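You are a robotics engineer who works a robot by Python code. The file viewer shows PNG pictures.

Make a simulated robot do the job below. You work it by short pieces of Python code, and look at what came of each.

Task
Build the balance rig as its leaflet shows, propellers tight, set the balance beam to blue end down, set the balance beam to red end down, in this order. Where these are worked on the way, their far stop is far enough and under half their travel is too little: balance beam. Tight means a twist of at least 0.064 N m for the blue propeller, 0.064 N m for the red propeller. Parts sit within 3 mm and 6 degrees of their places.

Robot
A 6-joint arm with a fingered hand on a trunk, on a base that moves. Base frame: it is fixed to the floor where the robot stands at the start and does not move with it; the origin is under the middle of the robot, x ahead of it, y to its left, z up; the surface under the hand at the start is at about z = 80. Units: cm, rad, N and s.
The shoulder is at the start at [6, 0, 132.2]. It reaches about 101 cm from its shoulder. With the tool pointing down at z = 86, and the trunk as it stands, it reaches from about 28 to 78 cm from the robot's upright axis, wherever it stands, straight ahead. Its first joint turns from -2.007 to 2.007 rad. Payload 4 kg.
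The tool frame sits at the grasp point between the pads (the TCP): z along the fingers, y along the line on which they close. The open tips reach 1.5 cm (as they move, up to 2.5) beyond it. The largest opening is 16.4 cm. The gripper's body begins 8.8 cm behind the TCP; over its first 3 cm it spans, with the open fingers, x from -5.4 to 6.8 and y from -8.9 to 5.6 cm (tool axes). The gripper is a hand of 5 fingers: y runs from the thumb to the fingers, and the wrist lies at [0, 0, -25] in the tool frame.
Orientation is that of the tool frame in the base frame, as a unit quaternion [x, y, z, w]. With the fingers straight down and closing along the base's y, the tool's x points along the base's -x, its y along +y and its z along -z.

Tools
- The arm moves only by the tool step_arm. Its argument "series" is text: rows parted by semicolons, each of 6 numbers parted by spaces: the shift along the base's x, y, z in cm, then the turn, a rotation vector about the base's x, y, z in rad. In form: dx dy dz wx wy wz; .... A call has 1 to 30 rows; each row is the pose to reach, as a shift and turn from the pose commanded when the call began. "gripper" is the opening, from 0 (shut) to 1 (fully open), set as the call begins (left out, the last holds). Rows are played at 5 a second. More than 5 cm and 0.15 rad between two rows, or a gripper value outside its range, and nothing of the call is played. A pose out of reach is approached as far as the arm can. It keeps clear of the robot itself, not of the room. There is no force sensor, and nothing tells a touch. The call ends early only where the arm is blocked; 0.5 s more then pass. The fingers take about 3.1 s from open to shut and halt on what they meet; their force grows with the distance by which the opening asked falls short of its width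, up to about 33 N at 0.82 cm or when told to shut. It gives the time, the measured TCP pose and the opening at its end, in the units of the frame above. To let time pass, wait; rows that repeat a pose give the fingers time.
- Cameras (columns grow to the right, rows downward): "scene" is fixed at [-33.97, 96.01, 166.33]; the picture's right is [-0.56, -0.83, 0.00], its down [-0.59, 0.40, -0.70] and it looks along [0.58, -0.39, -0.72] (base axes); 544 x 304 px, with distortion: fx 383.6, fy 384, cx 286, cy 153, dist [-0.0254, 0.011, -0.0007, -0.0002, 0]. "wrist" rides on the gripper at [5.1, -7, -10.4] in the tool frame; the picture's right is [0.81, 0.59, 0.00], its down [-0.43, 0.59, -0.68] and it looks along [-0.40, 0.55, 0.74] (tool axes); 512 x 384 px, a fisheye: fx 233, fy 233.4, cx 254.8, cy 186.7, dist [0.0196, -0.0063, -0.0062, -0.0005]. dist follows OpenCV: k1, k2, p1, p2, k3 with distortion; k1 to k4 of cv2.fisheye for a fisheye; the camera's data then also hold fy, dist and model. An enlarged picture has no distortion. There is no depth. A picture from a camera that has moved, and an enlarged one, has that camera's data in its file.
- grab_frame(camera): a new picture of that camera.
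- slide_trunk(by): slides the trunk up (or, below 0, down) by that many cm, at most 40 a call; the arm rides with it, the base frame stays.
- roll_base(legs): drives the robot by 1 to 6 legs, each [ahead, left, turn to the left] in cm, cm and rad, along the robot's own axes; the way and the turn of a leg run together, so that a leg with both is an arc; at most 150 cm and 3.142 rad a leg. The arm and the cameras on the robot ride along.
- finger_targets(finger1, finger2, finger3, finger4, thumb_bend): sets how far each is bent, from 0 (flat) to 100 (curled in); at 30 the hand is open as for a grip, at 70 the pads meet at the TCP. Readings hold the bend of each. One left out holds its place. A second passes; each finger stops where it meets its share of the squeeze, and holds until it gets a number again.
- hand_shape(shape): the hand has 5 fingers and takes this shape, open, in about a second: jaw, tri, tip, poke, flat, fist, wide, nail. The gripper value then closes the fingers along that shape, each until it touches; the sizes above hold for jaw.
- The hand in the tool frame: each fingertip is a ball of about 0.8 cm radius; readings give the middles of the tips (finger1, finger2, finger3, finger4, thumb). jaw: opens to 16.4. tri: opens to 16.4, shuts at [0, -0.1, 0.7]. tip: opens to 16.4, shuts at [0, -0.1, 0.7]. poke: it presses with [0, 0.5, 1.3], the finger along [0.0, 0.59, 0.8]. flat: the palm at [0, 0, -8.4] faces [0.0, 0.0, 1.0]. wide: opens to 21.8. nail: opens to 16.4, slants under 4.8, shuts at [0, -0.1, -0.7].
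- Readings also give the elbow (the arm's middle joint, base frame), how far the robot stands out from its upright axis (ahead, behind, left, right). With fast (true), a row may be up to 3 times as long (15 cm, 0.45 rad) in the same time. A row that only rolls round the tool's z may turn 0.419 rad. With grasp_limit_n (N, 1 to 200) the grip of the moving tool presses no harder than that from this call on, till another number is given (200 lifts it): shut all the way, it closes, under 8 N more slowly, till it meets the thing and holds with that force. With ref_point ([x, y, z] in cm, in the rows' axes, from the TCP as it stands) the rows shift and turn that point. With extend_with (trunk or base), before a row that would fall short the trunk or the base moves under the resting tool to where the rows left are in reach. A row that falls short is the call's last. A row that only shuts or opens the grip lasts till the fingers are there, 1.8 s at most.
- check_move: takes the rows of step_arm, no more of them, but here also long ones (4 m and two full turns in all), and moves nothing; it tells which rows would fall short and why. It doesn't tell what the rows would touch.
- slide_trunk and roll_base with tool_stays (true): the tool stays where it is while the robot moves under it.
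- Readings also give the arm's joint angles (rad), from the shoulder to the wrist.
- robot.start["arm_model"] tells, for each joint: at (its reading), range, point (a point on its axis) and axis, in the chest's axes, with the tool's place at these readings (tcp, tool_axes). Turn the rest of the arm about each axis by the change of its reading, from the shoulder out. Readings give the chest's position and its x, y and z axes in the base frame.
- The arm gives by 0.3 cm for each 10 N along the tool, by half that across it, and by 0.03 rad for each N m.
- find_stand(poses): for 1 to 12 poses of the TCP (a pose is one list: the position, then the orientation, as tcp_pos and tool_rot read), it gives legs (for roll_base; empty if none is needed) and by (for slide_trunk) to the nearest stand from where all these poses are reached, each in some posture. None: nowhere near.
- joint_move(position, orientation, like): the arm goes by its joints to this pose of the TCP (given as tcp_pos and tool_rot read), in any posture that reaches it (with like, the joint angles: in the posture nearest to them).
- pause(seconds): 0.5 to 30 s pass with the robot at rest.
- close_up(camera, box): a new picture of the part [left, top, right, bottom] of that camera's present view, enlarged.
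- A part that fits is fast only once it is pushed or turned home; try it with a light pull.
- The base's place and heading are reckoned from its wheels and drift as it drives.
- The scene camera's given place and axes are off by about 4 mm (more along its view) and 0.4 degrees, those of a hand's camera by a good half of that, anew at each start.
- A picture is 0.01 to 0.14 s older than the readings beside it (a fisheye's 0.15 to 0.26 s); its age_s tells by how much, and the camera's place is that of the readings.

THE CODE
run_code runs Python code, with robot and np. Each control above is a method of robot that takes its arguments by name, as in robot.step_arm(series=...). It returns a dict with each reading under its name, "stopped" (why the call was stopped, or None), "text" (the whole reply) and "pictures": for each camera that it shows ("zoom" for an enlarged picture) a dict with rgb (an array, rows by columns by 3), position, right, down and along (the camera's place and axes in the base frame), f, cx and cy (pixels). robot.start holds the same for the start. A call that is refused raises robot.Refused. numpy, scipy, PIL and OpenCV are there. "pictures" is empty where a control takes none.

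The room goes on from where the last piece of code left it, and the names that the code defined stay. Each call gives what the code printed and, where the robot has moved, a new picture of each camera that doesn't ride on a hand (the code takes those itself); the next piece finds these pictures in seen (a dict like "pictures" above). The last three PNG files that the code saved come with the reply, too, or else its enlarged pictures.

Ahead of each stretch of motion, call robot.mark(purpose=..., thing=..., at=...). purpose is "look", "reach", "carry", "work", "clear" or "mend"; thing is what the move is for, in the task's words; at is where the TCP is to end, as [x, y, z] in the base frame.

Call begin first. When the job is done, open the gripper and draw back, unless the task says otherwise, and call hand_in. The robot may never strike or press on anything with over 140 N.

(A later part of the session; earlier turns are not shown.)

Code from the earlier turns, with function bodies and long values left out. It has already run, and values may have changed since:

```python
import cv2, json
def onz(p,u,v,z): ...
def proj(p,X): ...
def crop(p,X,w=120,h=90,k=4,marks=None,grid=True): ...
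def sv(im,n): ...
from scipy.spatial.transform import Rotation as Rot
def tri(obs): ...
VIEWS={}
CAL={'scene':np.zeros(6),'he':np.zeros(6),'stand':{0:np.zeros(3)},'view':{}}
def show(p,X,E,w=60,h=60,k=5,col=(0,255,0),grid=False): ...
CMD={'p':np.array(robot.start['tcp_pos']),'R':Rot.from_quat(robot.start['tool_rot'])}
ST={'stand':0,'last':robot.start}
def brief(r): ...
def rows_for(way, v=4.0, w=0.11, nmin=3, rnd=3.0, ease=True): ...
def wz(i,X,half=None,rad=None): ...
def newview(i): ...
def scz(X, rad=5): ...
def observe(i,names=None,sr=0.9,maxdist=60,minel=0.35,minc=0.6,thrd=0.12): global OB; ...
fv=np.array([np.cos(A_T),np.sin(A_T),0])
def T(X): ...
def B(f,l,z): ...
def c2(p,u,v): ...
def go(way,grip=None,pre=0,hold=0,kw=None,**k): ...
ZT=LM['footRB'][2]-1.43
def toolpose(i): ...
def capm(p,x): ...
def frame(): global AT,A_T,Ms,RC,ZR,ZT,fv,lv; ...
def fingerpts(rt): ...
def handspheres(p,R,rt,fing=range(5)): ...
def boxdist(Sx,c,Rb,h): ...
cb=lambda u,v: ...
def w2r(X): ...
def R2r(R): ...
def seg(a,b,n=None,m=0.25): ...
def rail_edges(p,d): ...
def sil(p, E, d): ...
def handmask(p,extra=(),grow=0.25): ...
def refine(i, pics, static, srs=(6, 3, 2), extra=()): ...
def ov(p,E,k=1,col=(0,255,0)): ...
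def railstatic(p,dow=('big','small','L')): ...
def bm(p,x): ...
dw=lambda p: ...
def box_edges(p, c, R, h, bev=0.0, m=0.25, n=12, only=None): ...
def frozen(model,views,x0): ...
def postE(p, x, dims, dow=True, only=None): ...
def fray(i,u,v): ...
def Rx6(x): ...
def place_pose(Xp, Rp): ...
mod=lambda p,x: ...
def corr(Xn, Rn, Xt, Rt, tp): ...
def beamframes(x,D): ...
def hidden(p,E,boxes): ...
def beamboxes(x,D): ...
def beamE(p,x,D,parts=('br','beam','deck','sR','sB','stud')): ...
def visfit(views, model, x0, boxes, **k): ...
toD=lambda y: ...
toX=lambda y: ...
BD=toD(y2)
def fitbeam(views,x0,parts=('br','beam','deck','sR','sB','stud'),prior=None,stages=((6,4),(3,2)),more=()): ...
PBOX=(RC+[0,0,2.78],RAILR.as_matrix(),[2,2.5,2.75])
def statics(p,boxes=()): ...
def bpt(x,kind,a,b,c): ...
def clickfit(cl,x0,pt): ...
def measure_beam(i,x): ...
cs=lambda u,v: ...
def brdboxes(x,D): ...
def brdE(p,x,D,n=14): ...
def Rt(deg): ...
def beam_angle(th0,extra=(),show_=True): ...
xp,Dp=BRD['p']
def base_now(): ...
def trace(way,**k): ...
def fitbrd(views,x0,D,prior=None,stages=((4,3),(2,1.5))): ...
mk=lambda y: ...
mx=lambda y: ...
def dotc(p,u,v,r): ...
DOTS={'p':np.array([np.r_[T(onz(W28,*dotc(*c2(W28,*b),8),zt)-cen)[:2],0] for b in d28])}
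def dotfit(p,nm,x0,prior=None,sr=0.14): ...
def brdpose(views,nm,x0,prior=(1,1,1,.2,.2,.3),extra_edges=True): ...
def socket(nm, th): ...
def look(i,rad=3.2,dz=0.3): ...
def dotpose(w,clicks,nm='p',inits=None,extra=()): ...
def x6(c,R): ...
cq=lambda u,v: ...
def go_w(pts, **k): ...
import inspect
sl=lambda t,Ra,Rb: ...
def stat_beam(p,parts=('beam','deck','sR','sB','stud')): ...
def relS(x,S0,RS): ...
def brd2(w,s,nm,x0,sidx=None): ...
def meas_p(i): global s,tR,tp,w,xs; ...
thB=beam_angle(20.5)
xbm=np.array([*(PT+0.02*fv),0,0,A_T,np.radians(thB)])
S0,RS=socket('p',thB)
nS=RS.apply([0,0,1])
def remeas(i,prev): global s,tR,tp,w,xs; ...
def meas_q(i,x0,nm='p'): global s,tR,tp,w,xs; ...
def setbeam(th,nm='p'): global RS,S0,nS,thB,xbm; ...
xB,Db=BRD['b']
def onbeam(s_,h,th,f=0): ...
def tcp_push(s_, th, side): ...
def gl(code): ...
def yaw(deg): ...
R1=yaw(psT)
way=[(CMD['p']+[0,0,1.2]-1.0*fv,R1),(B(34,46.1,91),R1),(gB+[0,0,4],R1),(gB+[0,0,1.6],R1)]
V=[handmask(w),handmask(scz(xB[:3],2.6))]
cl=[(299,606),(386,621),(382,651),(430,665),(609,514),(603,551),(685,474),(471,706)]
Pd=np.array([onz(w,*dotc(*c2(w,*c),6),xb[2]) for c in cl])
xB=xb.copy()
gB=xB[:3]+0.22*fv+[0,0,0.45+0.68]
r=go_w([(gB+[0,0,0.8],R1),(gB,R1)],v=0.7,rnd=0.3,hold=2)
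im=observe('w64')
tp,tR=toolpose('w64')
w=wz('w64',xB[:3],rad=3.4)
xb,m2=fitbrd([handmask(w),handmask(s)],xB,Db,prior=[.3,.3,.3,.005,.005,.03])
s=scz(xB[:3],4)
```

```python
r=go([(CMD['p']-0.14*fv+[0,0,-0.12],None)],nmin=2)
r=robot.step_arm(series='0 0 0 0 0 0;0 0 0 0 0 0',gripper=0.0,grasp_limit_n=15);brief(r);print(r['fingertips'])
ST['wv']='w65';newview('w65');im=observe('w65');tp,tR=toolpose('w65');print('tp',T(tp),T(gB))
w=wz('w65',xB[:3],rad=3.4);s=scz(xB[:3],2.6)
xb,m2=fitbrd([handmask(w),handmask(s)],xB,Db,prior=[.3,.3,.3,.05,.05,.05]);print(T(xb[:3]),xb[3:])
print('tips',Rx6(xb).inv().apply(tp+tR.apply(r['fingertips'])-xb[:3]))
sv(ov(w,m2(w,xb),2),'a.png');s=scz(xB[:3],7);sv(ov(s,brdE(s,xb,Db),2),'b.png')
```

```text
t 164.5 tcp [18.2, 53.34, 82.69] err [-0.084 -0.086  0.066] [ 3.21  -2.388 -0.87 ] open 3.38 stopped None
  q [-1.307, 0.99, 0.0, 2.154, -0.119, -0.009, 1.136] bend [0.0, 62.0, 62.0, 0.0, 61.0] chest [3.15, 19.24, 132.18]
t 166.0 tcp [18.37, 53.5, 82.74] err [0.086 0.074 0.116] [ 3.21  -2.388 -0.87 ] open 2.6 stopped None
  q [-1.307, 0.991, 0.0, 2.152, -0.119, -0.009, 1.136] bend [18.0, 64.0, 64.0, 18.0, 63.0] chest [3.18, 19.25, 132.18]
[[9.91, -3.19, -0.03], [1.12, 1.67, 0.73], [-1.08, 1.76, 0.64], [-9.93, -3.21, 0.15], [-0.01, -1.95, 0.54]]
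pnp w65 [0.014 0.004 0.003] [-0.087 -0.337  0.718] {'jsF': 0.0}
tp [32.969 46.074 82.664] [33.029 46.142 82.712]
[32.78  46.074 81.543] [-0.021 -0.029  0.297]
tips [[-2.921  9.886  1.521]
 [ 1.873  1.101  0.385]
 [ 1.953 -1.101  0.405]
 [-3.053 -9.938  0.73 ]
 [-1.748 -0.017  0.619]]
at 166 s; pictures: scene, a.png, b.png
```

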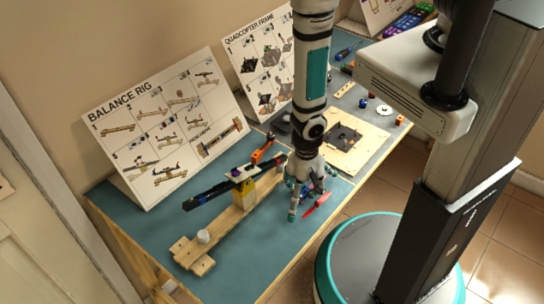

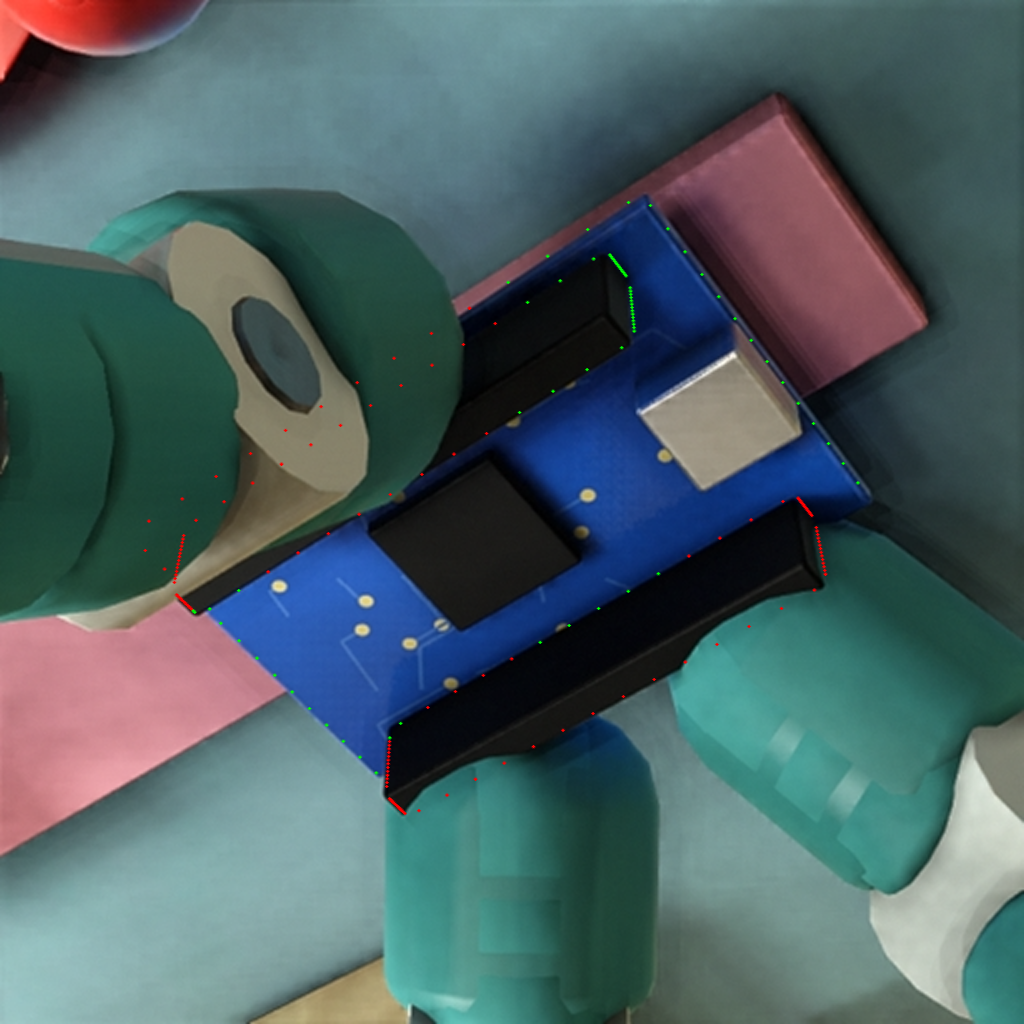

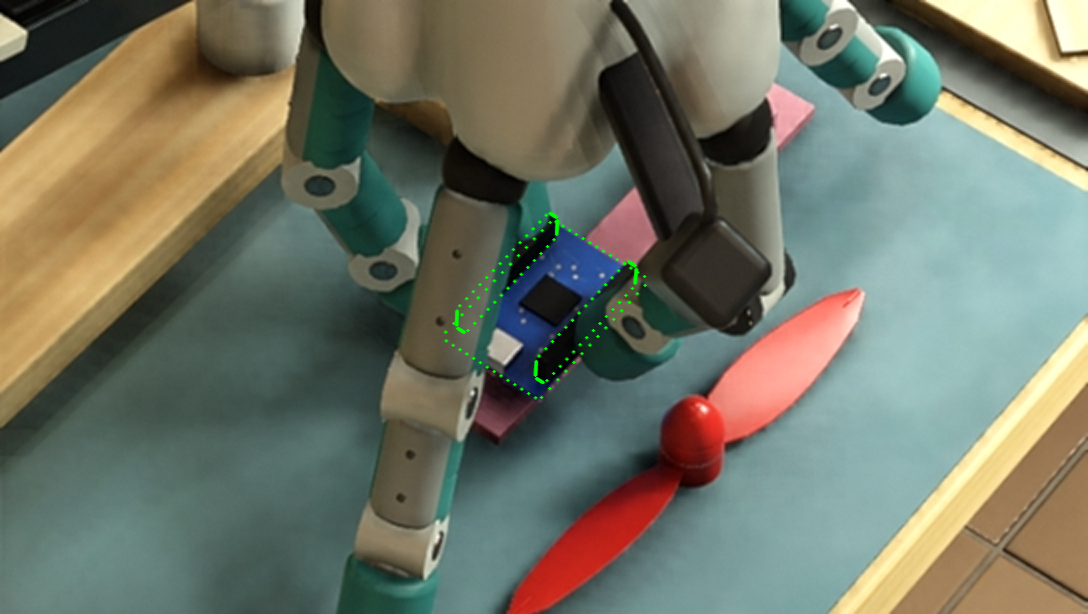

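```python
robot.mark(purpose='carry',thing='blue board',at=[float(a) for a in CMD['p']+[0,0,2.2]])
tp0=tp.copy()
r=go([(CMD['p']+[0,0,2.2],None)],v=0.7,hold=2);print(r['fingertips'])
ST['wv']='w66';newview('w66');im=observe('w66');tp,tR=toolpose('w66');print('tp',T(tp))
x0=xb.copy();x0[:3]+=tp-tp0
w=wz('w66',x0[:3],rad=3.4);s=scz(x0[:3],2.6)
x1=brdpose([w],'b',x0)
xb2,m2=fitbrd([handmask(w),handmask(s)],x1,Db,prior=[.3,.3,.3,.05,.05,.05]);print(T(xb2[:3]),xb2[3:])
print('tips',Rx6(xb2).inv().apply(tp+tR.apply(r['fingertips'])-xb2[:3]))
sv(ov(w,m2(w,xb2),2),'a.png');s=scz(x0[:3],5);sv(ov(s,brdE(s,xb2,Db),2),'b.png')
```

```text
t 167.6 tcp [18.42, 53.42, 84.87] err [ 0.136 -0.006  0.046] [ 2.016 -3.992  1.928] open 2.56 stopped None
  q [-1.309, 0.925, 0.0, 2.19, -0.126, 0.019, 1.143] bend [27.0, 64.0, 64.0, 20.0, 63.0] chest [3.15, 19.23, 132.18]
[[9.05, -2.86, 0.43], [1.09, 1.6, 0.66], [-1.03, 1.64, 0.62], [-9.45, -3.12, 0.29], [-0.01, -1.95, 0.54]]
pnp w66 [-0.033 -0.022 -0.015] [-2.889  2.623 -0.033] {'footRB': 0.01, 'jsF': 0.01}
tp [32.936 46.028 84.778]
 dots 8 rms 0.87 [18.008 53.517 83.758 -0.001 -0.01   0.297]
[32.75  46.002 83.597] [-0.023 -0.014  0.295]
tips [[-2.645  9.06   0.999]
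 [ 1.793  1.098  0.539]
 [ 1.828 -1.023  0.525]
 [-2.952 -9.437  0.669]
 [-1.759  0.004  0.653]]
at 168 s; pictures: scene, a.png, b.png
```

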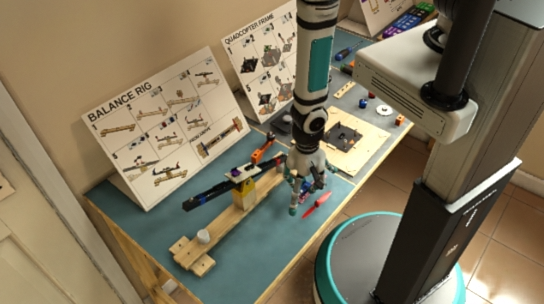

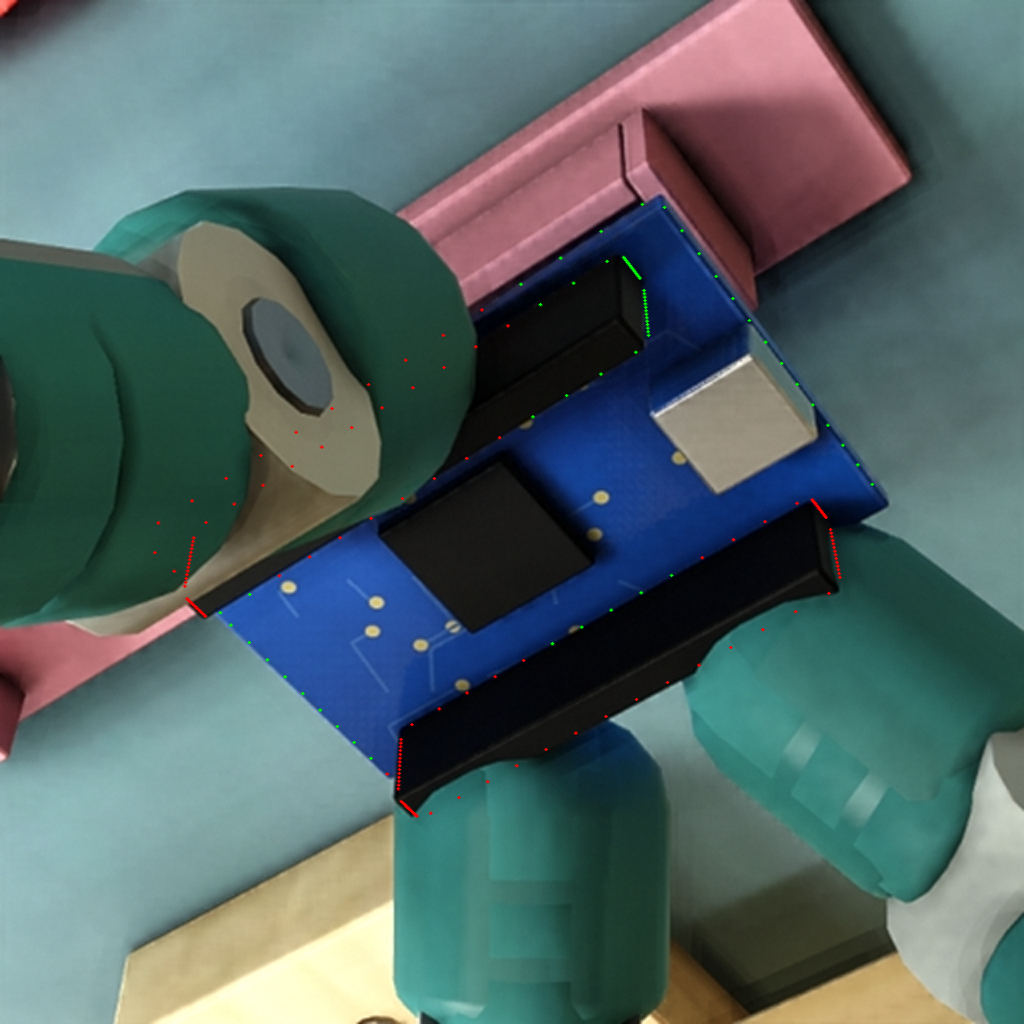

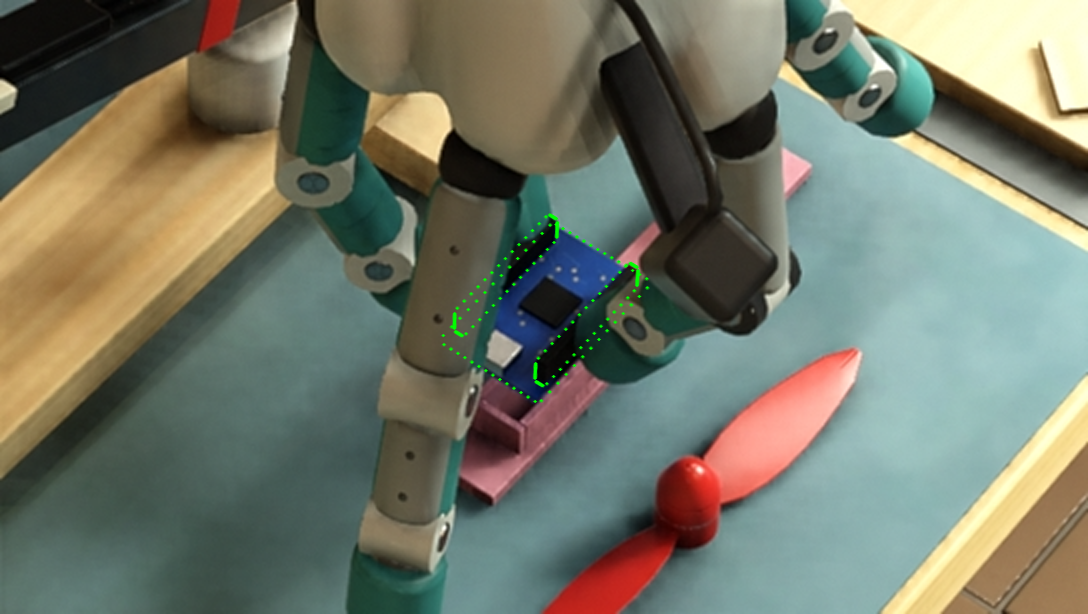

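```python
s=scz(x1[:3],2.6);xs=brd2(w,s,'b',x1);print(T(xs[:3]),xs[3:],T(x1[:3]))
Ow,okw=dotfit(w,'b',x1);U=proj(s,xs[:3]+Rx6(xs).apply(DOTS['b']))
for k in range(6):
    X_,e_=tri([(w,*Ow[k]),(s,*dotc(s,*U[k],4))]);print(k,Rx6(x1).inv().apply(X_-x1[:3]),e_)
sv(show(s,xs[:3],[xs[:3]+Rx6(xs).apply(DOTS['b'])]+brdE(s,xs,Db),w=110,h=110,k=4),'b.png')
INP=tR.inv().apply(xs[:3]-tp);INR=tR.inv()*Rx6(x1);print(INP,INR.as_matrix())
setbeam(beam_angle(-20,show_=False),'b')
ph,Rh=place_pose(S0+nS*(0.9+0.7+1.05),RS);ST['off']=tp-CMD['p'];off=ST['off'];print(off,T(ph))
Rc0=CMD['R']
way=[(B(32.5,48.5,91)-off,Rc0),(B(34.5,53,98.3)-off,sl(.5,Rc0,Rh)),(ph+nS*2.0-off,Rh),(ph-off,Rh)]
rows,_,_=rows_for(way,v=3.0,rnd=2.0);bx=list(beamboxes(xbm,BD).values())+[PBOX,(onbeam(2.88,3.5,thB),RS.as_matrix(),[1,1.2,.5])]
for rw in rows:
    p=CMD['p']+rw[:3]+off;R=Rot.from_rotvec(rw[3:])*Rc0;Sx=np.vstack([handspheres(p,R,1.95,(1,2,4)),handspheres(p,R,9.5,(0,3)),np.r_[p+R.apply([5.1,-7,-10.4]),3],np.c_[p+R.apply([[a,-.2,1.4] for a in(-1.5,0,1.5)]),[1.0]*3]])
    print(T(p).round(1),round(min(boxdist(Sx,*b) for b in bx),2))
trace(way,v=3.0,rnd=2.0)
```

```text
stereo 8 [0 1 2 3 4 5 6 7] rms 0.91
[32.735 46.012 83.611] [-0.023 -0.018  0.284] [32.646 46.072 83.758]
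0 [-0.257 -1.835 -0.437] [0.011 0.011]
1 [ 0.252 -1.428 -0.391] [0.044 0.044]
2 [ 0.377 -1.558 -0.369] [0.013 0.013]
3 [ 0.665 -1.329 -0.329] [0.012 0.012]
4 [ 0.329  0.526 -0.268] [0.004 0.004]
5 [ 0.53   0.342 -0.209] [0. 0.]
[-0.015 -0.202  1.167] [[ 0.004  1.     0.004]
 [ 1.    -0.004 -0.009]
 [-0.009  0.004 -1.   ]]
beam angle -19.79065712772239
[ 0.015  0.133 -0.045] [43.062 55.579 97.36 ]
[32.9 46.3 85.4] 3.5
[32.8 47.  87.3] 3.79
[32.6 48.1 90. ] 3.96
[32.9 49.5 92.6] 4.25
[33.6 51.  95.1] 4.5
[34.4 52.5 97.5] 5.06
[36.5 53.5 98.5] 4.32
[39.4 54.1 98.8] 3.09
[42.1 54.8 98.9] 2.29
[43.1 55.3 98. ] 1.21
[43.1 55.6 97.4] 0.51
1 [32.8 46.2 85.5] [-1.314  0.916  2.186  0.009  0.042  1.012] 0.0
2 [32.7 46.9 87.3] [-1.327  0.861  2.2    0.005  0.082  1.03 ] 0.0
3 [32.5 48.  90.1] [-1.345  0.784  2.216  0.012  0.142  1.042] 0.0
4 [32.9 49.4 92.7] [-1.343  0.711  2.23   0.122  0.171  0.931] 0.0
5 [33.6 50.9 95.1] [-1.327  0.644  2.243  0.296  0.181  0.746] 0.0
6 [34.4 52.4 97.5] [-1.308  0.586  2.248  0.456  0.198  0.576] 0.0
7 [36.5 53.3 98.6] [-1.255  0.573  2.231  0.665  0.208  0.322] 0.0
8 [39.4 54.  98.9] [-1.184  0.589  2.196  0.887  0.23   0.04 ] 0.0
9 [42.1 54.6 99. ] [-1.124  0.615  2.154  1.05   0.262 -0.173] 0.0
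10 [43.  55.2 98.1] [-1.11   0.654  2.123  1.143  0.268 -0.277] 0.0
11 [43.  55.5 97.4] [-1.114  0.674  2.112  1.175  0.263 -0.307] 0.0
every row is in reach
fingertips at the last pose, as now bent (base frame): [[20.0, 72.9, 100.1], [26.4, 67.1, 97.1], [27.1, 65.2, 96.4], [24.8, 56.1, 93.9], [23.3, 65.1, 96.9]]
at 168 s; pictures: scene, b.png
```

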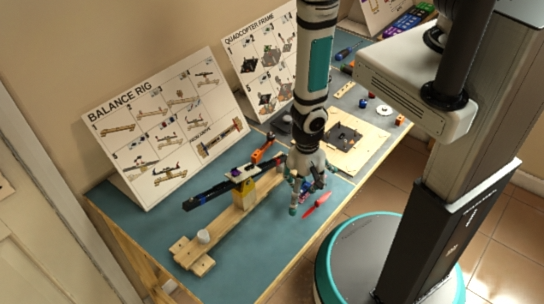

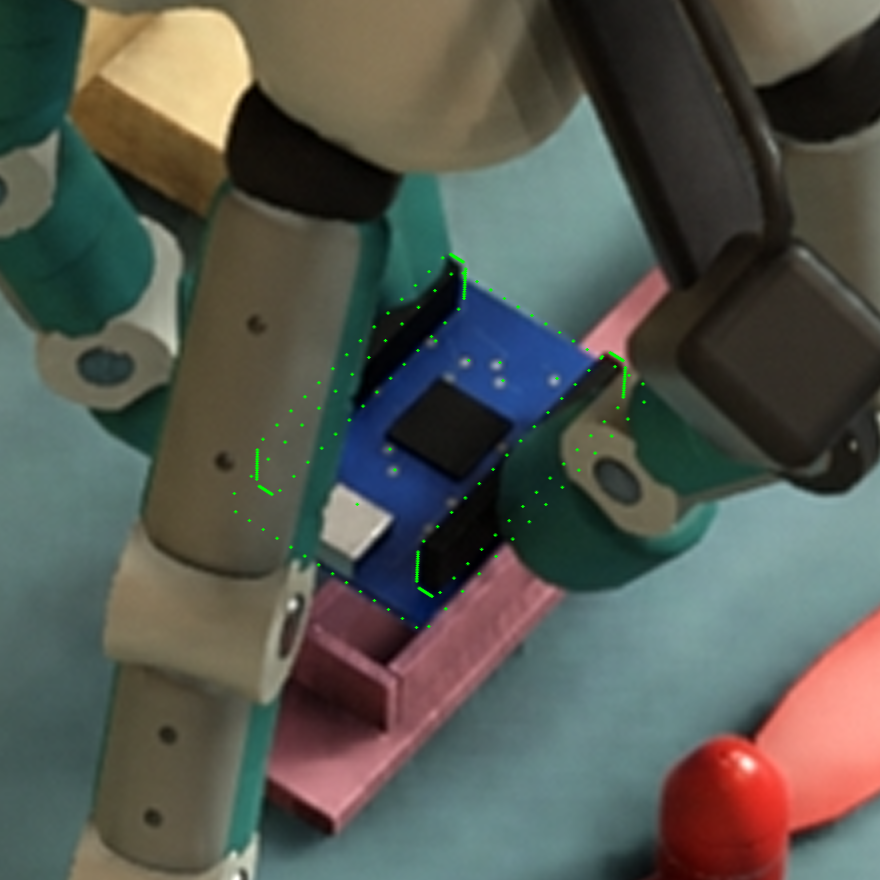

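```python
robot.mark(purpose='carry',thing='blue board',at=[float(a) for a in ph-off])
r=go(way,v=3.0,rnd=2.0,hold=2);print(r['fingertips'])
ST['wv']='w67';newview('w67');tp,tR=toolpose('w67');print(T(tp),T(ph))
x0=x6(tp+tR.apply(INP),tR*INR)
sv(cv2.resize(VIEWS['w67']['rgb'],None,fx=2,fy=2,interpolation=cv2.INTER_CUBIC),'a.png')
s=scz(S0+nS,3.2);sv(ov(s,brdE(s,x0,Db)+stat_beam(s),2),'b.png')
w=wz('w67',S0+nS*1.5,rad=4.5);sv(ov(w,brdE(w,x0,Db)+stat_beam(w),2),'c.png')
```

```text
t 170.4 tcp [25.19, 65.51, 97.34] err [-0.043  0.023 -0.065] [ 3.867 -5.873 -2.198] open 2.57 stopped None
  q [-1.117, 0.663, 0.0, 2.122, 1.208, 0.255, -0.335] bend [27.0, 64.0, 64.0, 20.0, 63.0] chest [3.19, 19.21, 132.18]
[[9.05, -2.86, 0.43], [1.09, 1.6, 0.66], [-1.18, 1.56, 0.67], [-9.45, -3.12, 0.29], [-0.01, -1.95, 0.54]]
[43.006 55.673 97.331] [43.062 55.579 97.36 ]
at 170 s; pictures: scene, a.png, b.png, c.png
```

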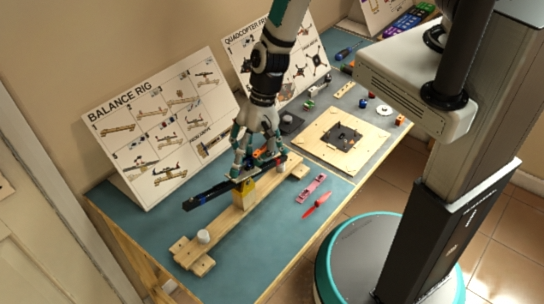

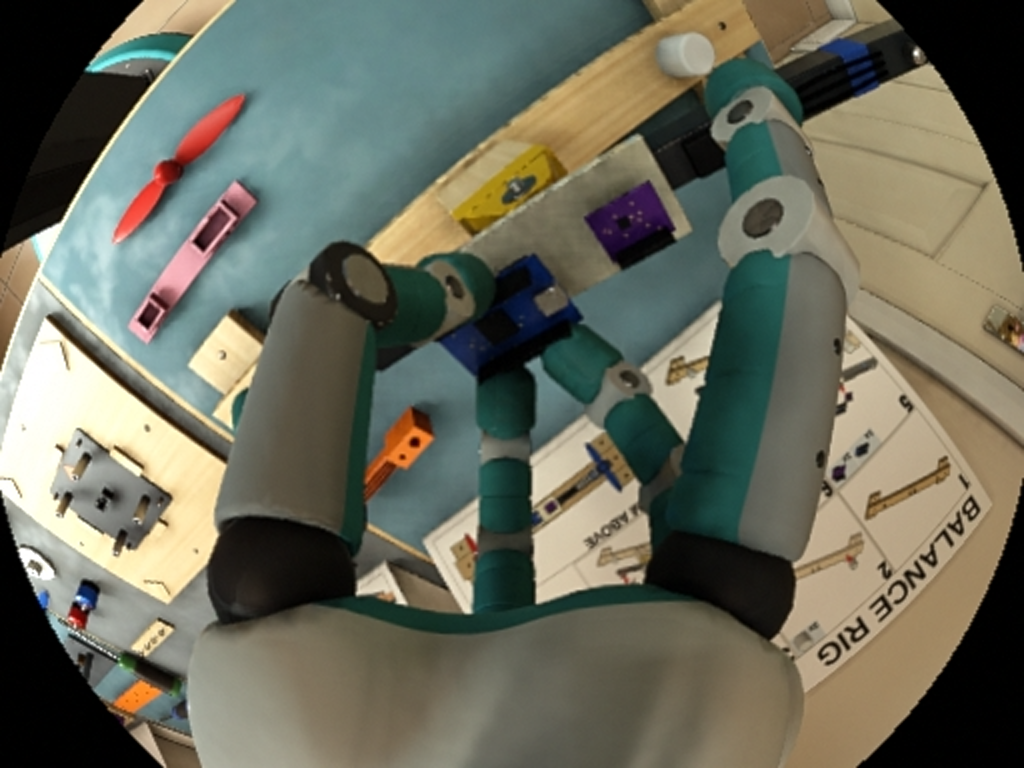

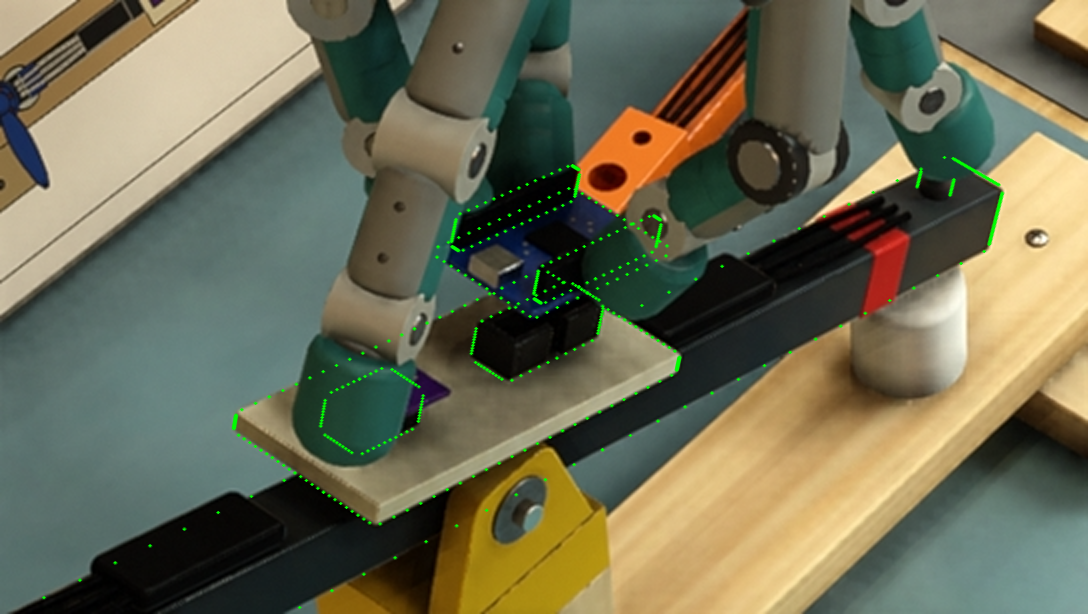

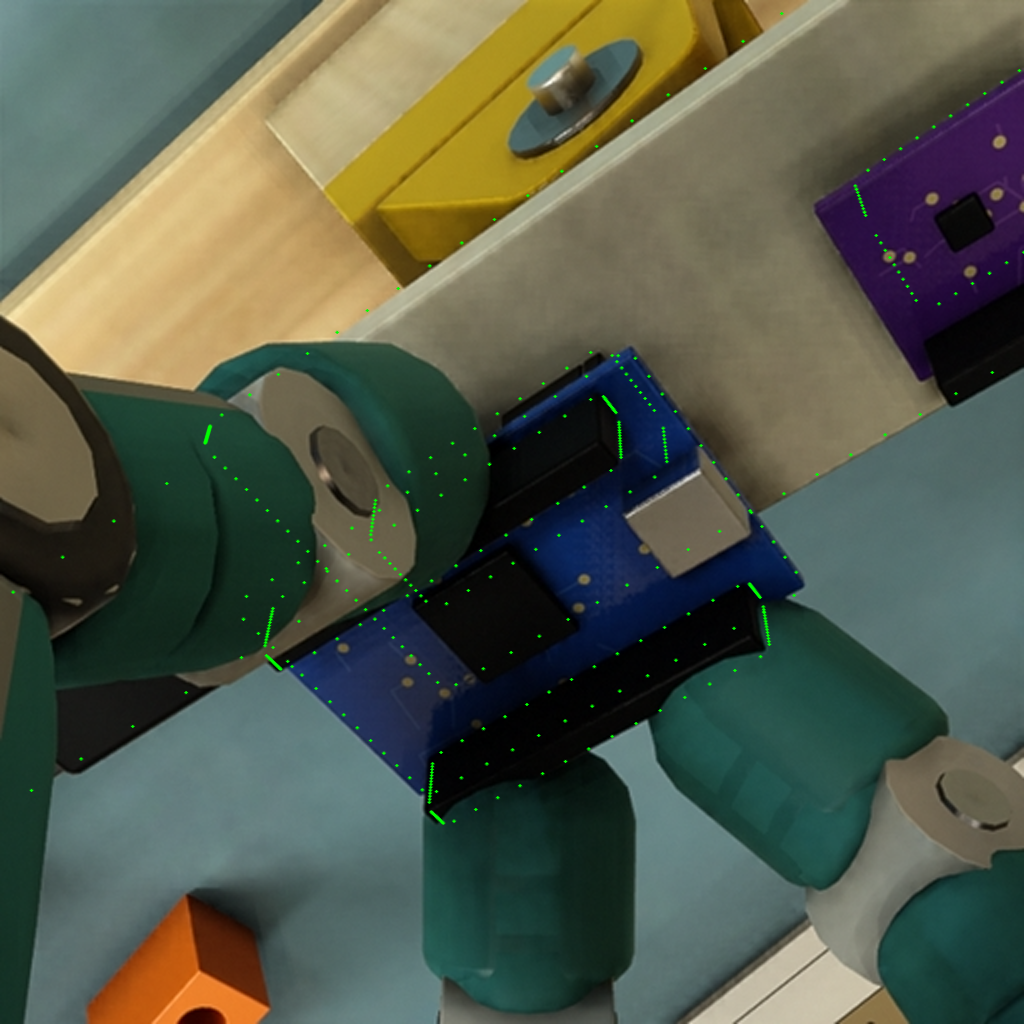

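```python
def stat_b(p):
    E=beamE(p,xbm,BD,('beam','deck','stud'));bx=list(beamboxes(xbm,BD).values())+[PBOX]+brdboxes(x6(onbeam(BD['sBl'],BD['d1']+1.06,thB),RS),Dp);K=hidden(p,E,bx)
    return [e[o] for e,o in zip(E,K) if o.sum()>=3]
def meas_b(i,new=True,lm=False):
    global tp,tR,w,s,xs
    ST['wv']=i
    if new:
        prev=[k for k in VIEWS if k.startswith('w')][-1];newview(i);CAL['view'][i]=CAL['view'].get(prev,np.zeros(6)).copy()
    if lm: observe(i)
    tp,tR=toolpose(i);x0=x6(tp+tR.apply(INP),tR*INR)
    pics=[wz(i,onbeam(2.8,2,thB),rad=3.5),wz(i,onbeam(-1,2,thB,-1.5),rad=3.5),wz(i,onbeam(14,1,thB),rad=5)]
    pics=[p for p in pics if p is not None]
    im=refine(i,[p for p in pics if p['rgb'].shape[0]==512],stat_b,extra=[np.r_[x0[:3]+Rx6(x0).apply([0,a,.3]),1.9] for a in(-1.2,0,1.2)]);sv(im[:,:1536],'a.png')
    tp,tR=toolpose(i);x0=x6(tp+tR.apply(INP),tR*INR)
    w=wz(i,x0[:3],rad=3.2);s=scz(x0[:3],2.6);x1=brdpose([w],'b',x0);relS(x1,S0,RS)
    print(' inhand dots',tR.inv().apply(x1[:3]-tp),np.degrees(((tR*INR).inv()*Rx6(x1)).as_rotvec()))
    xs,m2=fitbrd([handmask(w,grow=.1),handmask(s,grow=.1)],x0,Db,prior=[.3,.3,.3,.02,.02,.02]);relS(xs,S0,RS)
    print(' inhand edges',tR.inv().apply(xs[:3]-tp),INP)
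    sv(ov(w,m2(w,xs),2),'c.png');sv(ov(s,m2(s,xs)+stat_beam(s),2),'b.png')
meas_b('w67',new=False,lm=True)
```

```text
pnp w67 [-0.055  0.089  0.015] [-4.224 -0.643  0.605] {'oh1': 0.01, 'oh2': 0.03, 'jsB': 0.02, 'railL': 0.01, 'jsF': 0.01, 'footRF': 0.01, 'jsL': 0.01, 'jsR': 0.04}
fit [ 0.023  0.054 -0.091 -0.     0.    -0.001] rms 0.37
 dots 8 rms 1.06 [24.747 66.053 96.277  0.323  0.092  0.281]
top [-0.142  0.171  2.607] plug tip [-0.138  0.161  0.687] rot [-0.539 -0.262 -0.556]
 inhand dots [ 0.022 -0.292  1.047] [-0.438  0.016 -0.395]
top [-0.167  0.193  2.675] plug tip [-0.18   0.187  0.755] rot [-0.343  0.76  -1.027]
 inhand edges [ 0.044 -0.317  0.979] [-0.015 -0.202  1.167]
at 170 s; pictures: a.png, c.png, b.png
```

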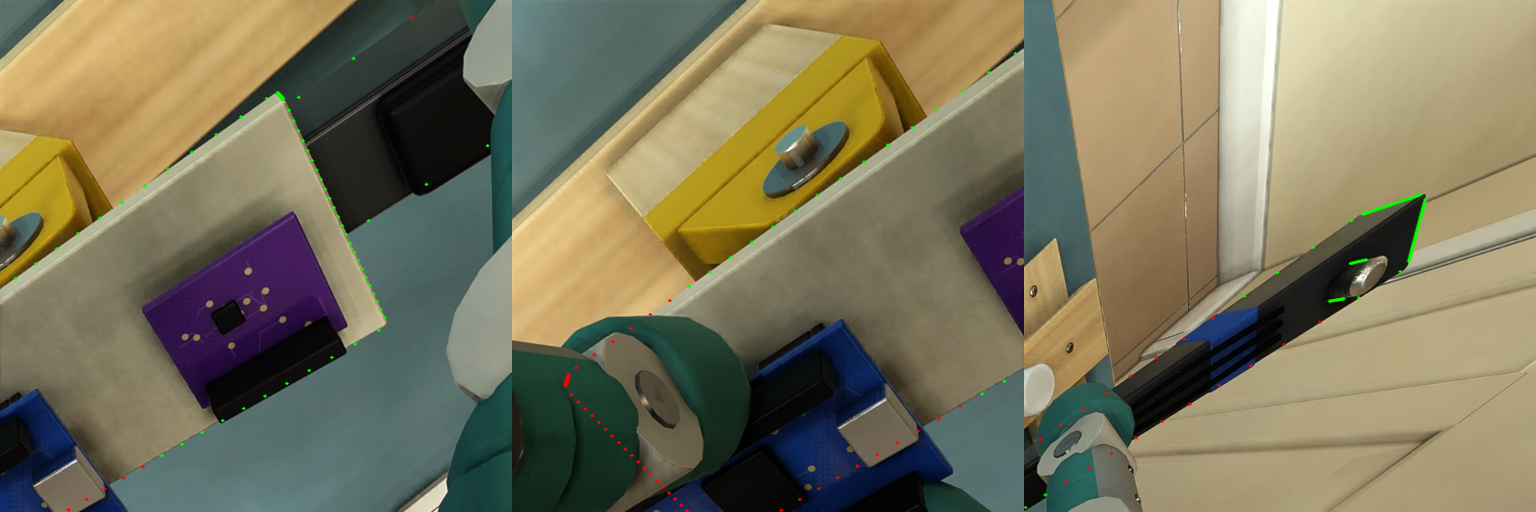

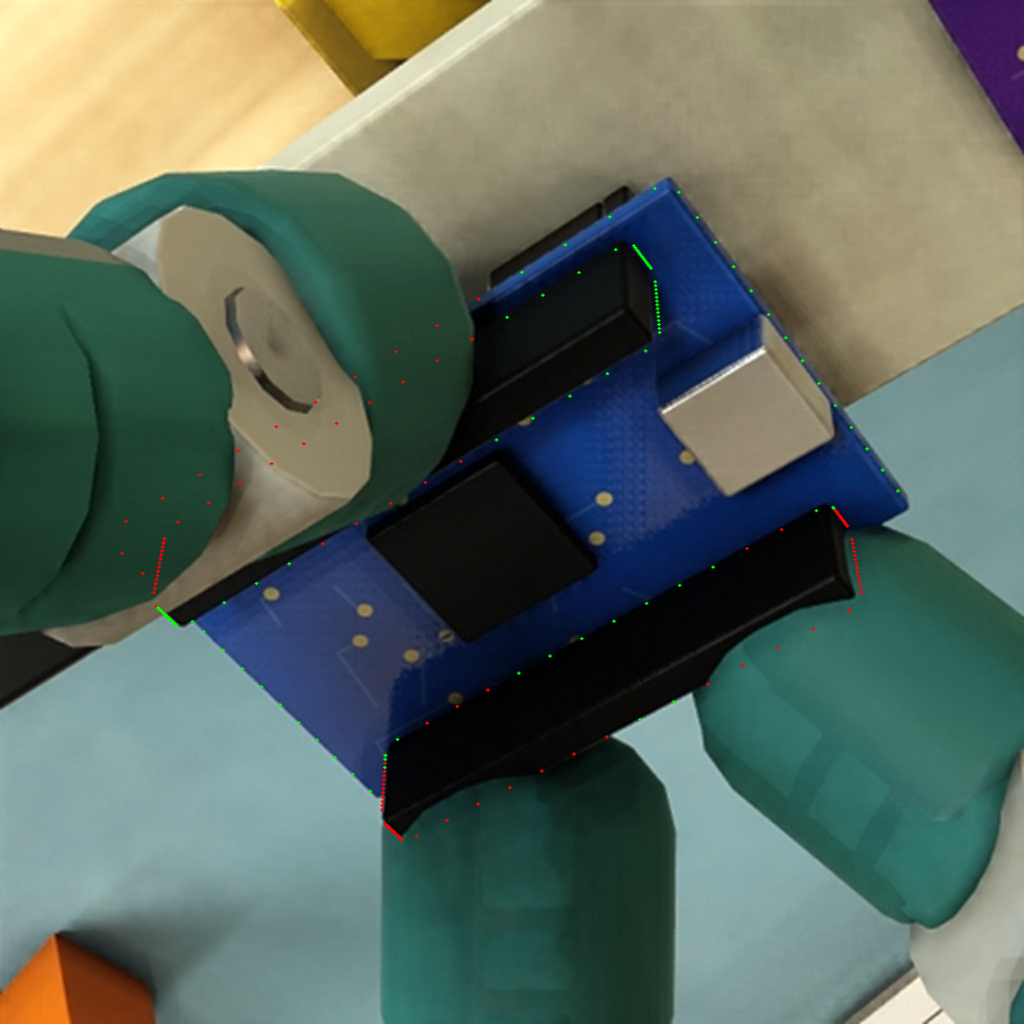

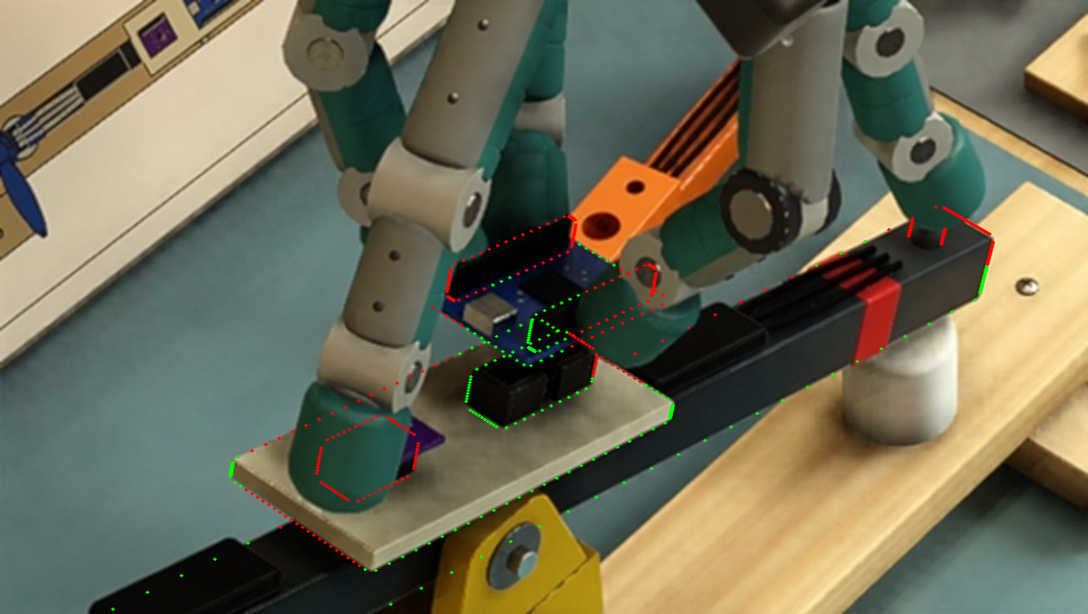

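```python
c0=np.array([xB[0],xB[1],ZT+0.85]);wq=wz('w67',c0,rad=2.6);sq=scz(c0,2.6)
Rq=Rx6(xB).as_matrix()
def pk(p,x): return box_edges(p,np.array([x[0],x[1],x[2]-0.45]),Rq,[x[3],x[4],0.45],only='sil',n=12,m=0.1)[:]
x00=np.array([xB[0],xB[1],ZT+1.3,0.62,1.55])
sv(ov(wq,pk(wq,x00),2),'a.png');sv(ov(sq,pk(sq,x00),2),'b.png')
```

```text
at 170 s; pictures: a.png, b.png
```

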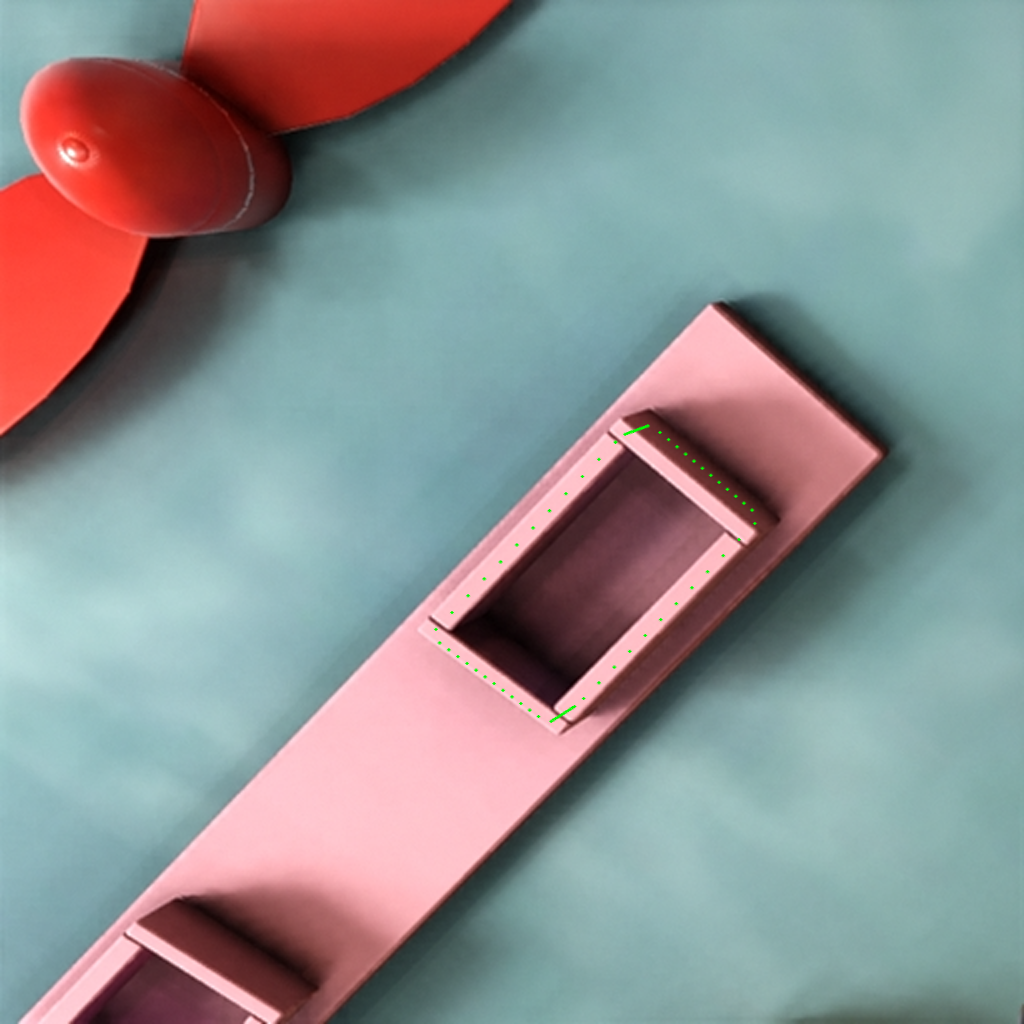

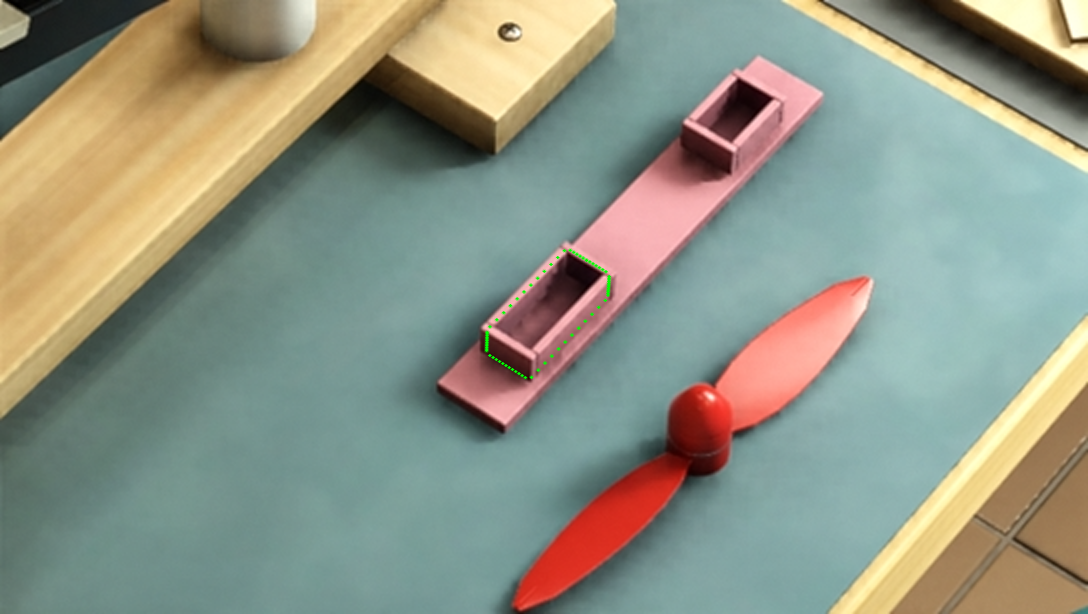

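```python
Sp=onbeam(BD['sBl'],BD['d1'],thB);xg=x6(Sp+nS*1.06,RS)
wp=wz('w67',xg[:3],rad=2.0);xq=brdpose([wp],'p',xg);print('purple');relS(xq,Sp,RS)
x1=brdpose([w],'b',x6(tp+tR.apply(INP),tR*INR));x2=brd2(w,s,'b',x1);relS(x2,S0,RS)
sv(np.hstack([show(s,x1[:3],[x[:3]+Rx6(x).apply(DOTS['b'])]+brdE(s,x,Db),w=80,h=80,k=6) for x in(x1,x2)]),'a.png')
sv(crop(s,x1[:3],80,80,6),'b.png')
```

```text
dots 9 rms 0.06 [23.428 71.083 96.423  0.329  0.109  0.281]
purple
top [0.041 0.046 0.984] plug tip [ 0.031  0.047 -0.936] rot [ 0.045  0.551 -0.745]
 dots 8 rms 1.06 [24.747 66.053 96.277  0.323  0.092  0.281]
 stereo 8 [1 2 3 4 5 6 7] rms 1.09
top [-0.134  0.166  2.593] plug tip [-0.129  0.152  0.673] rot [-0.754 -0.293 -0.633]
at 170 s; pictures: a.png, b.png
```

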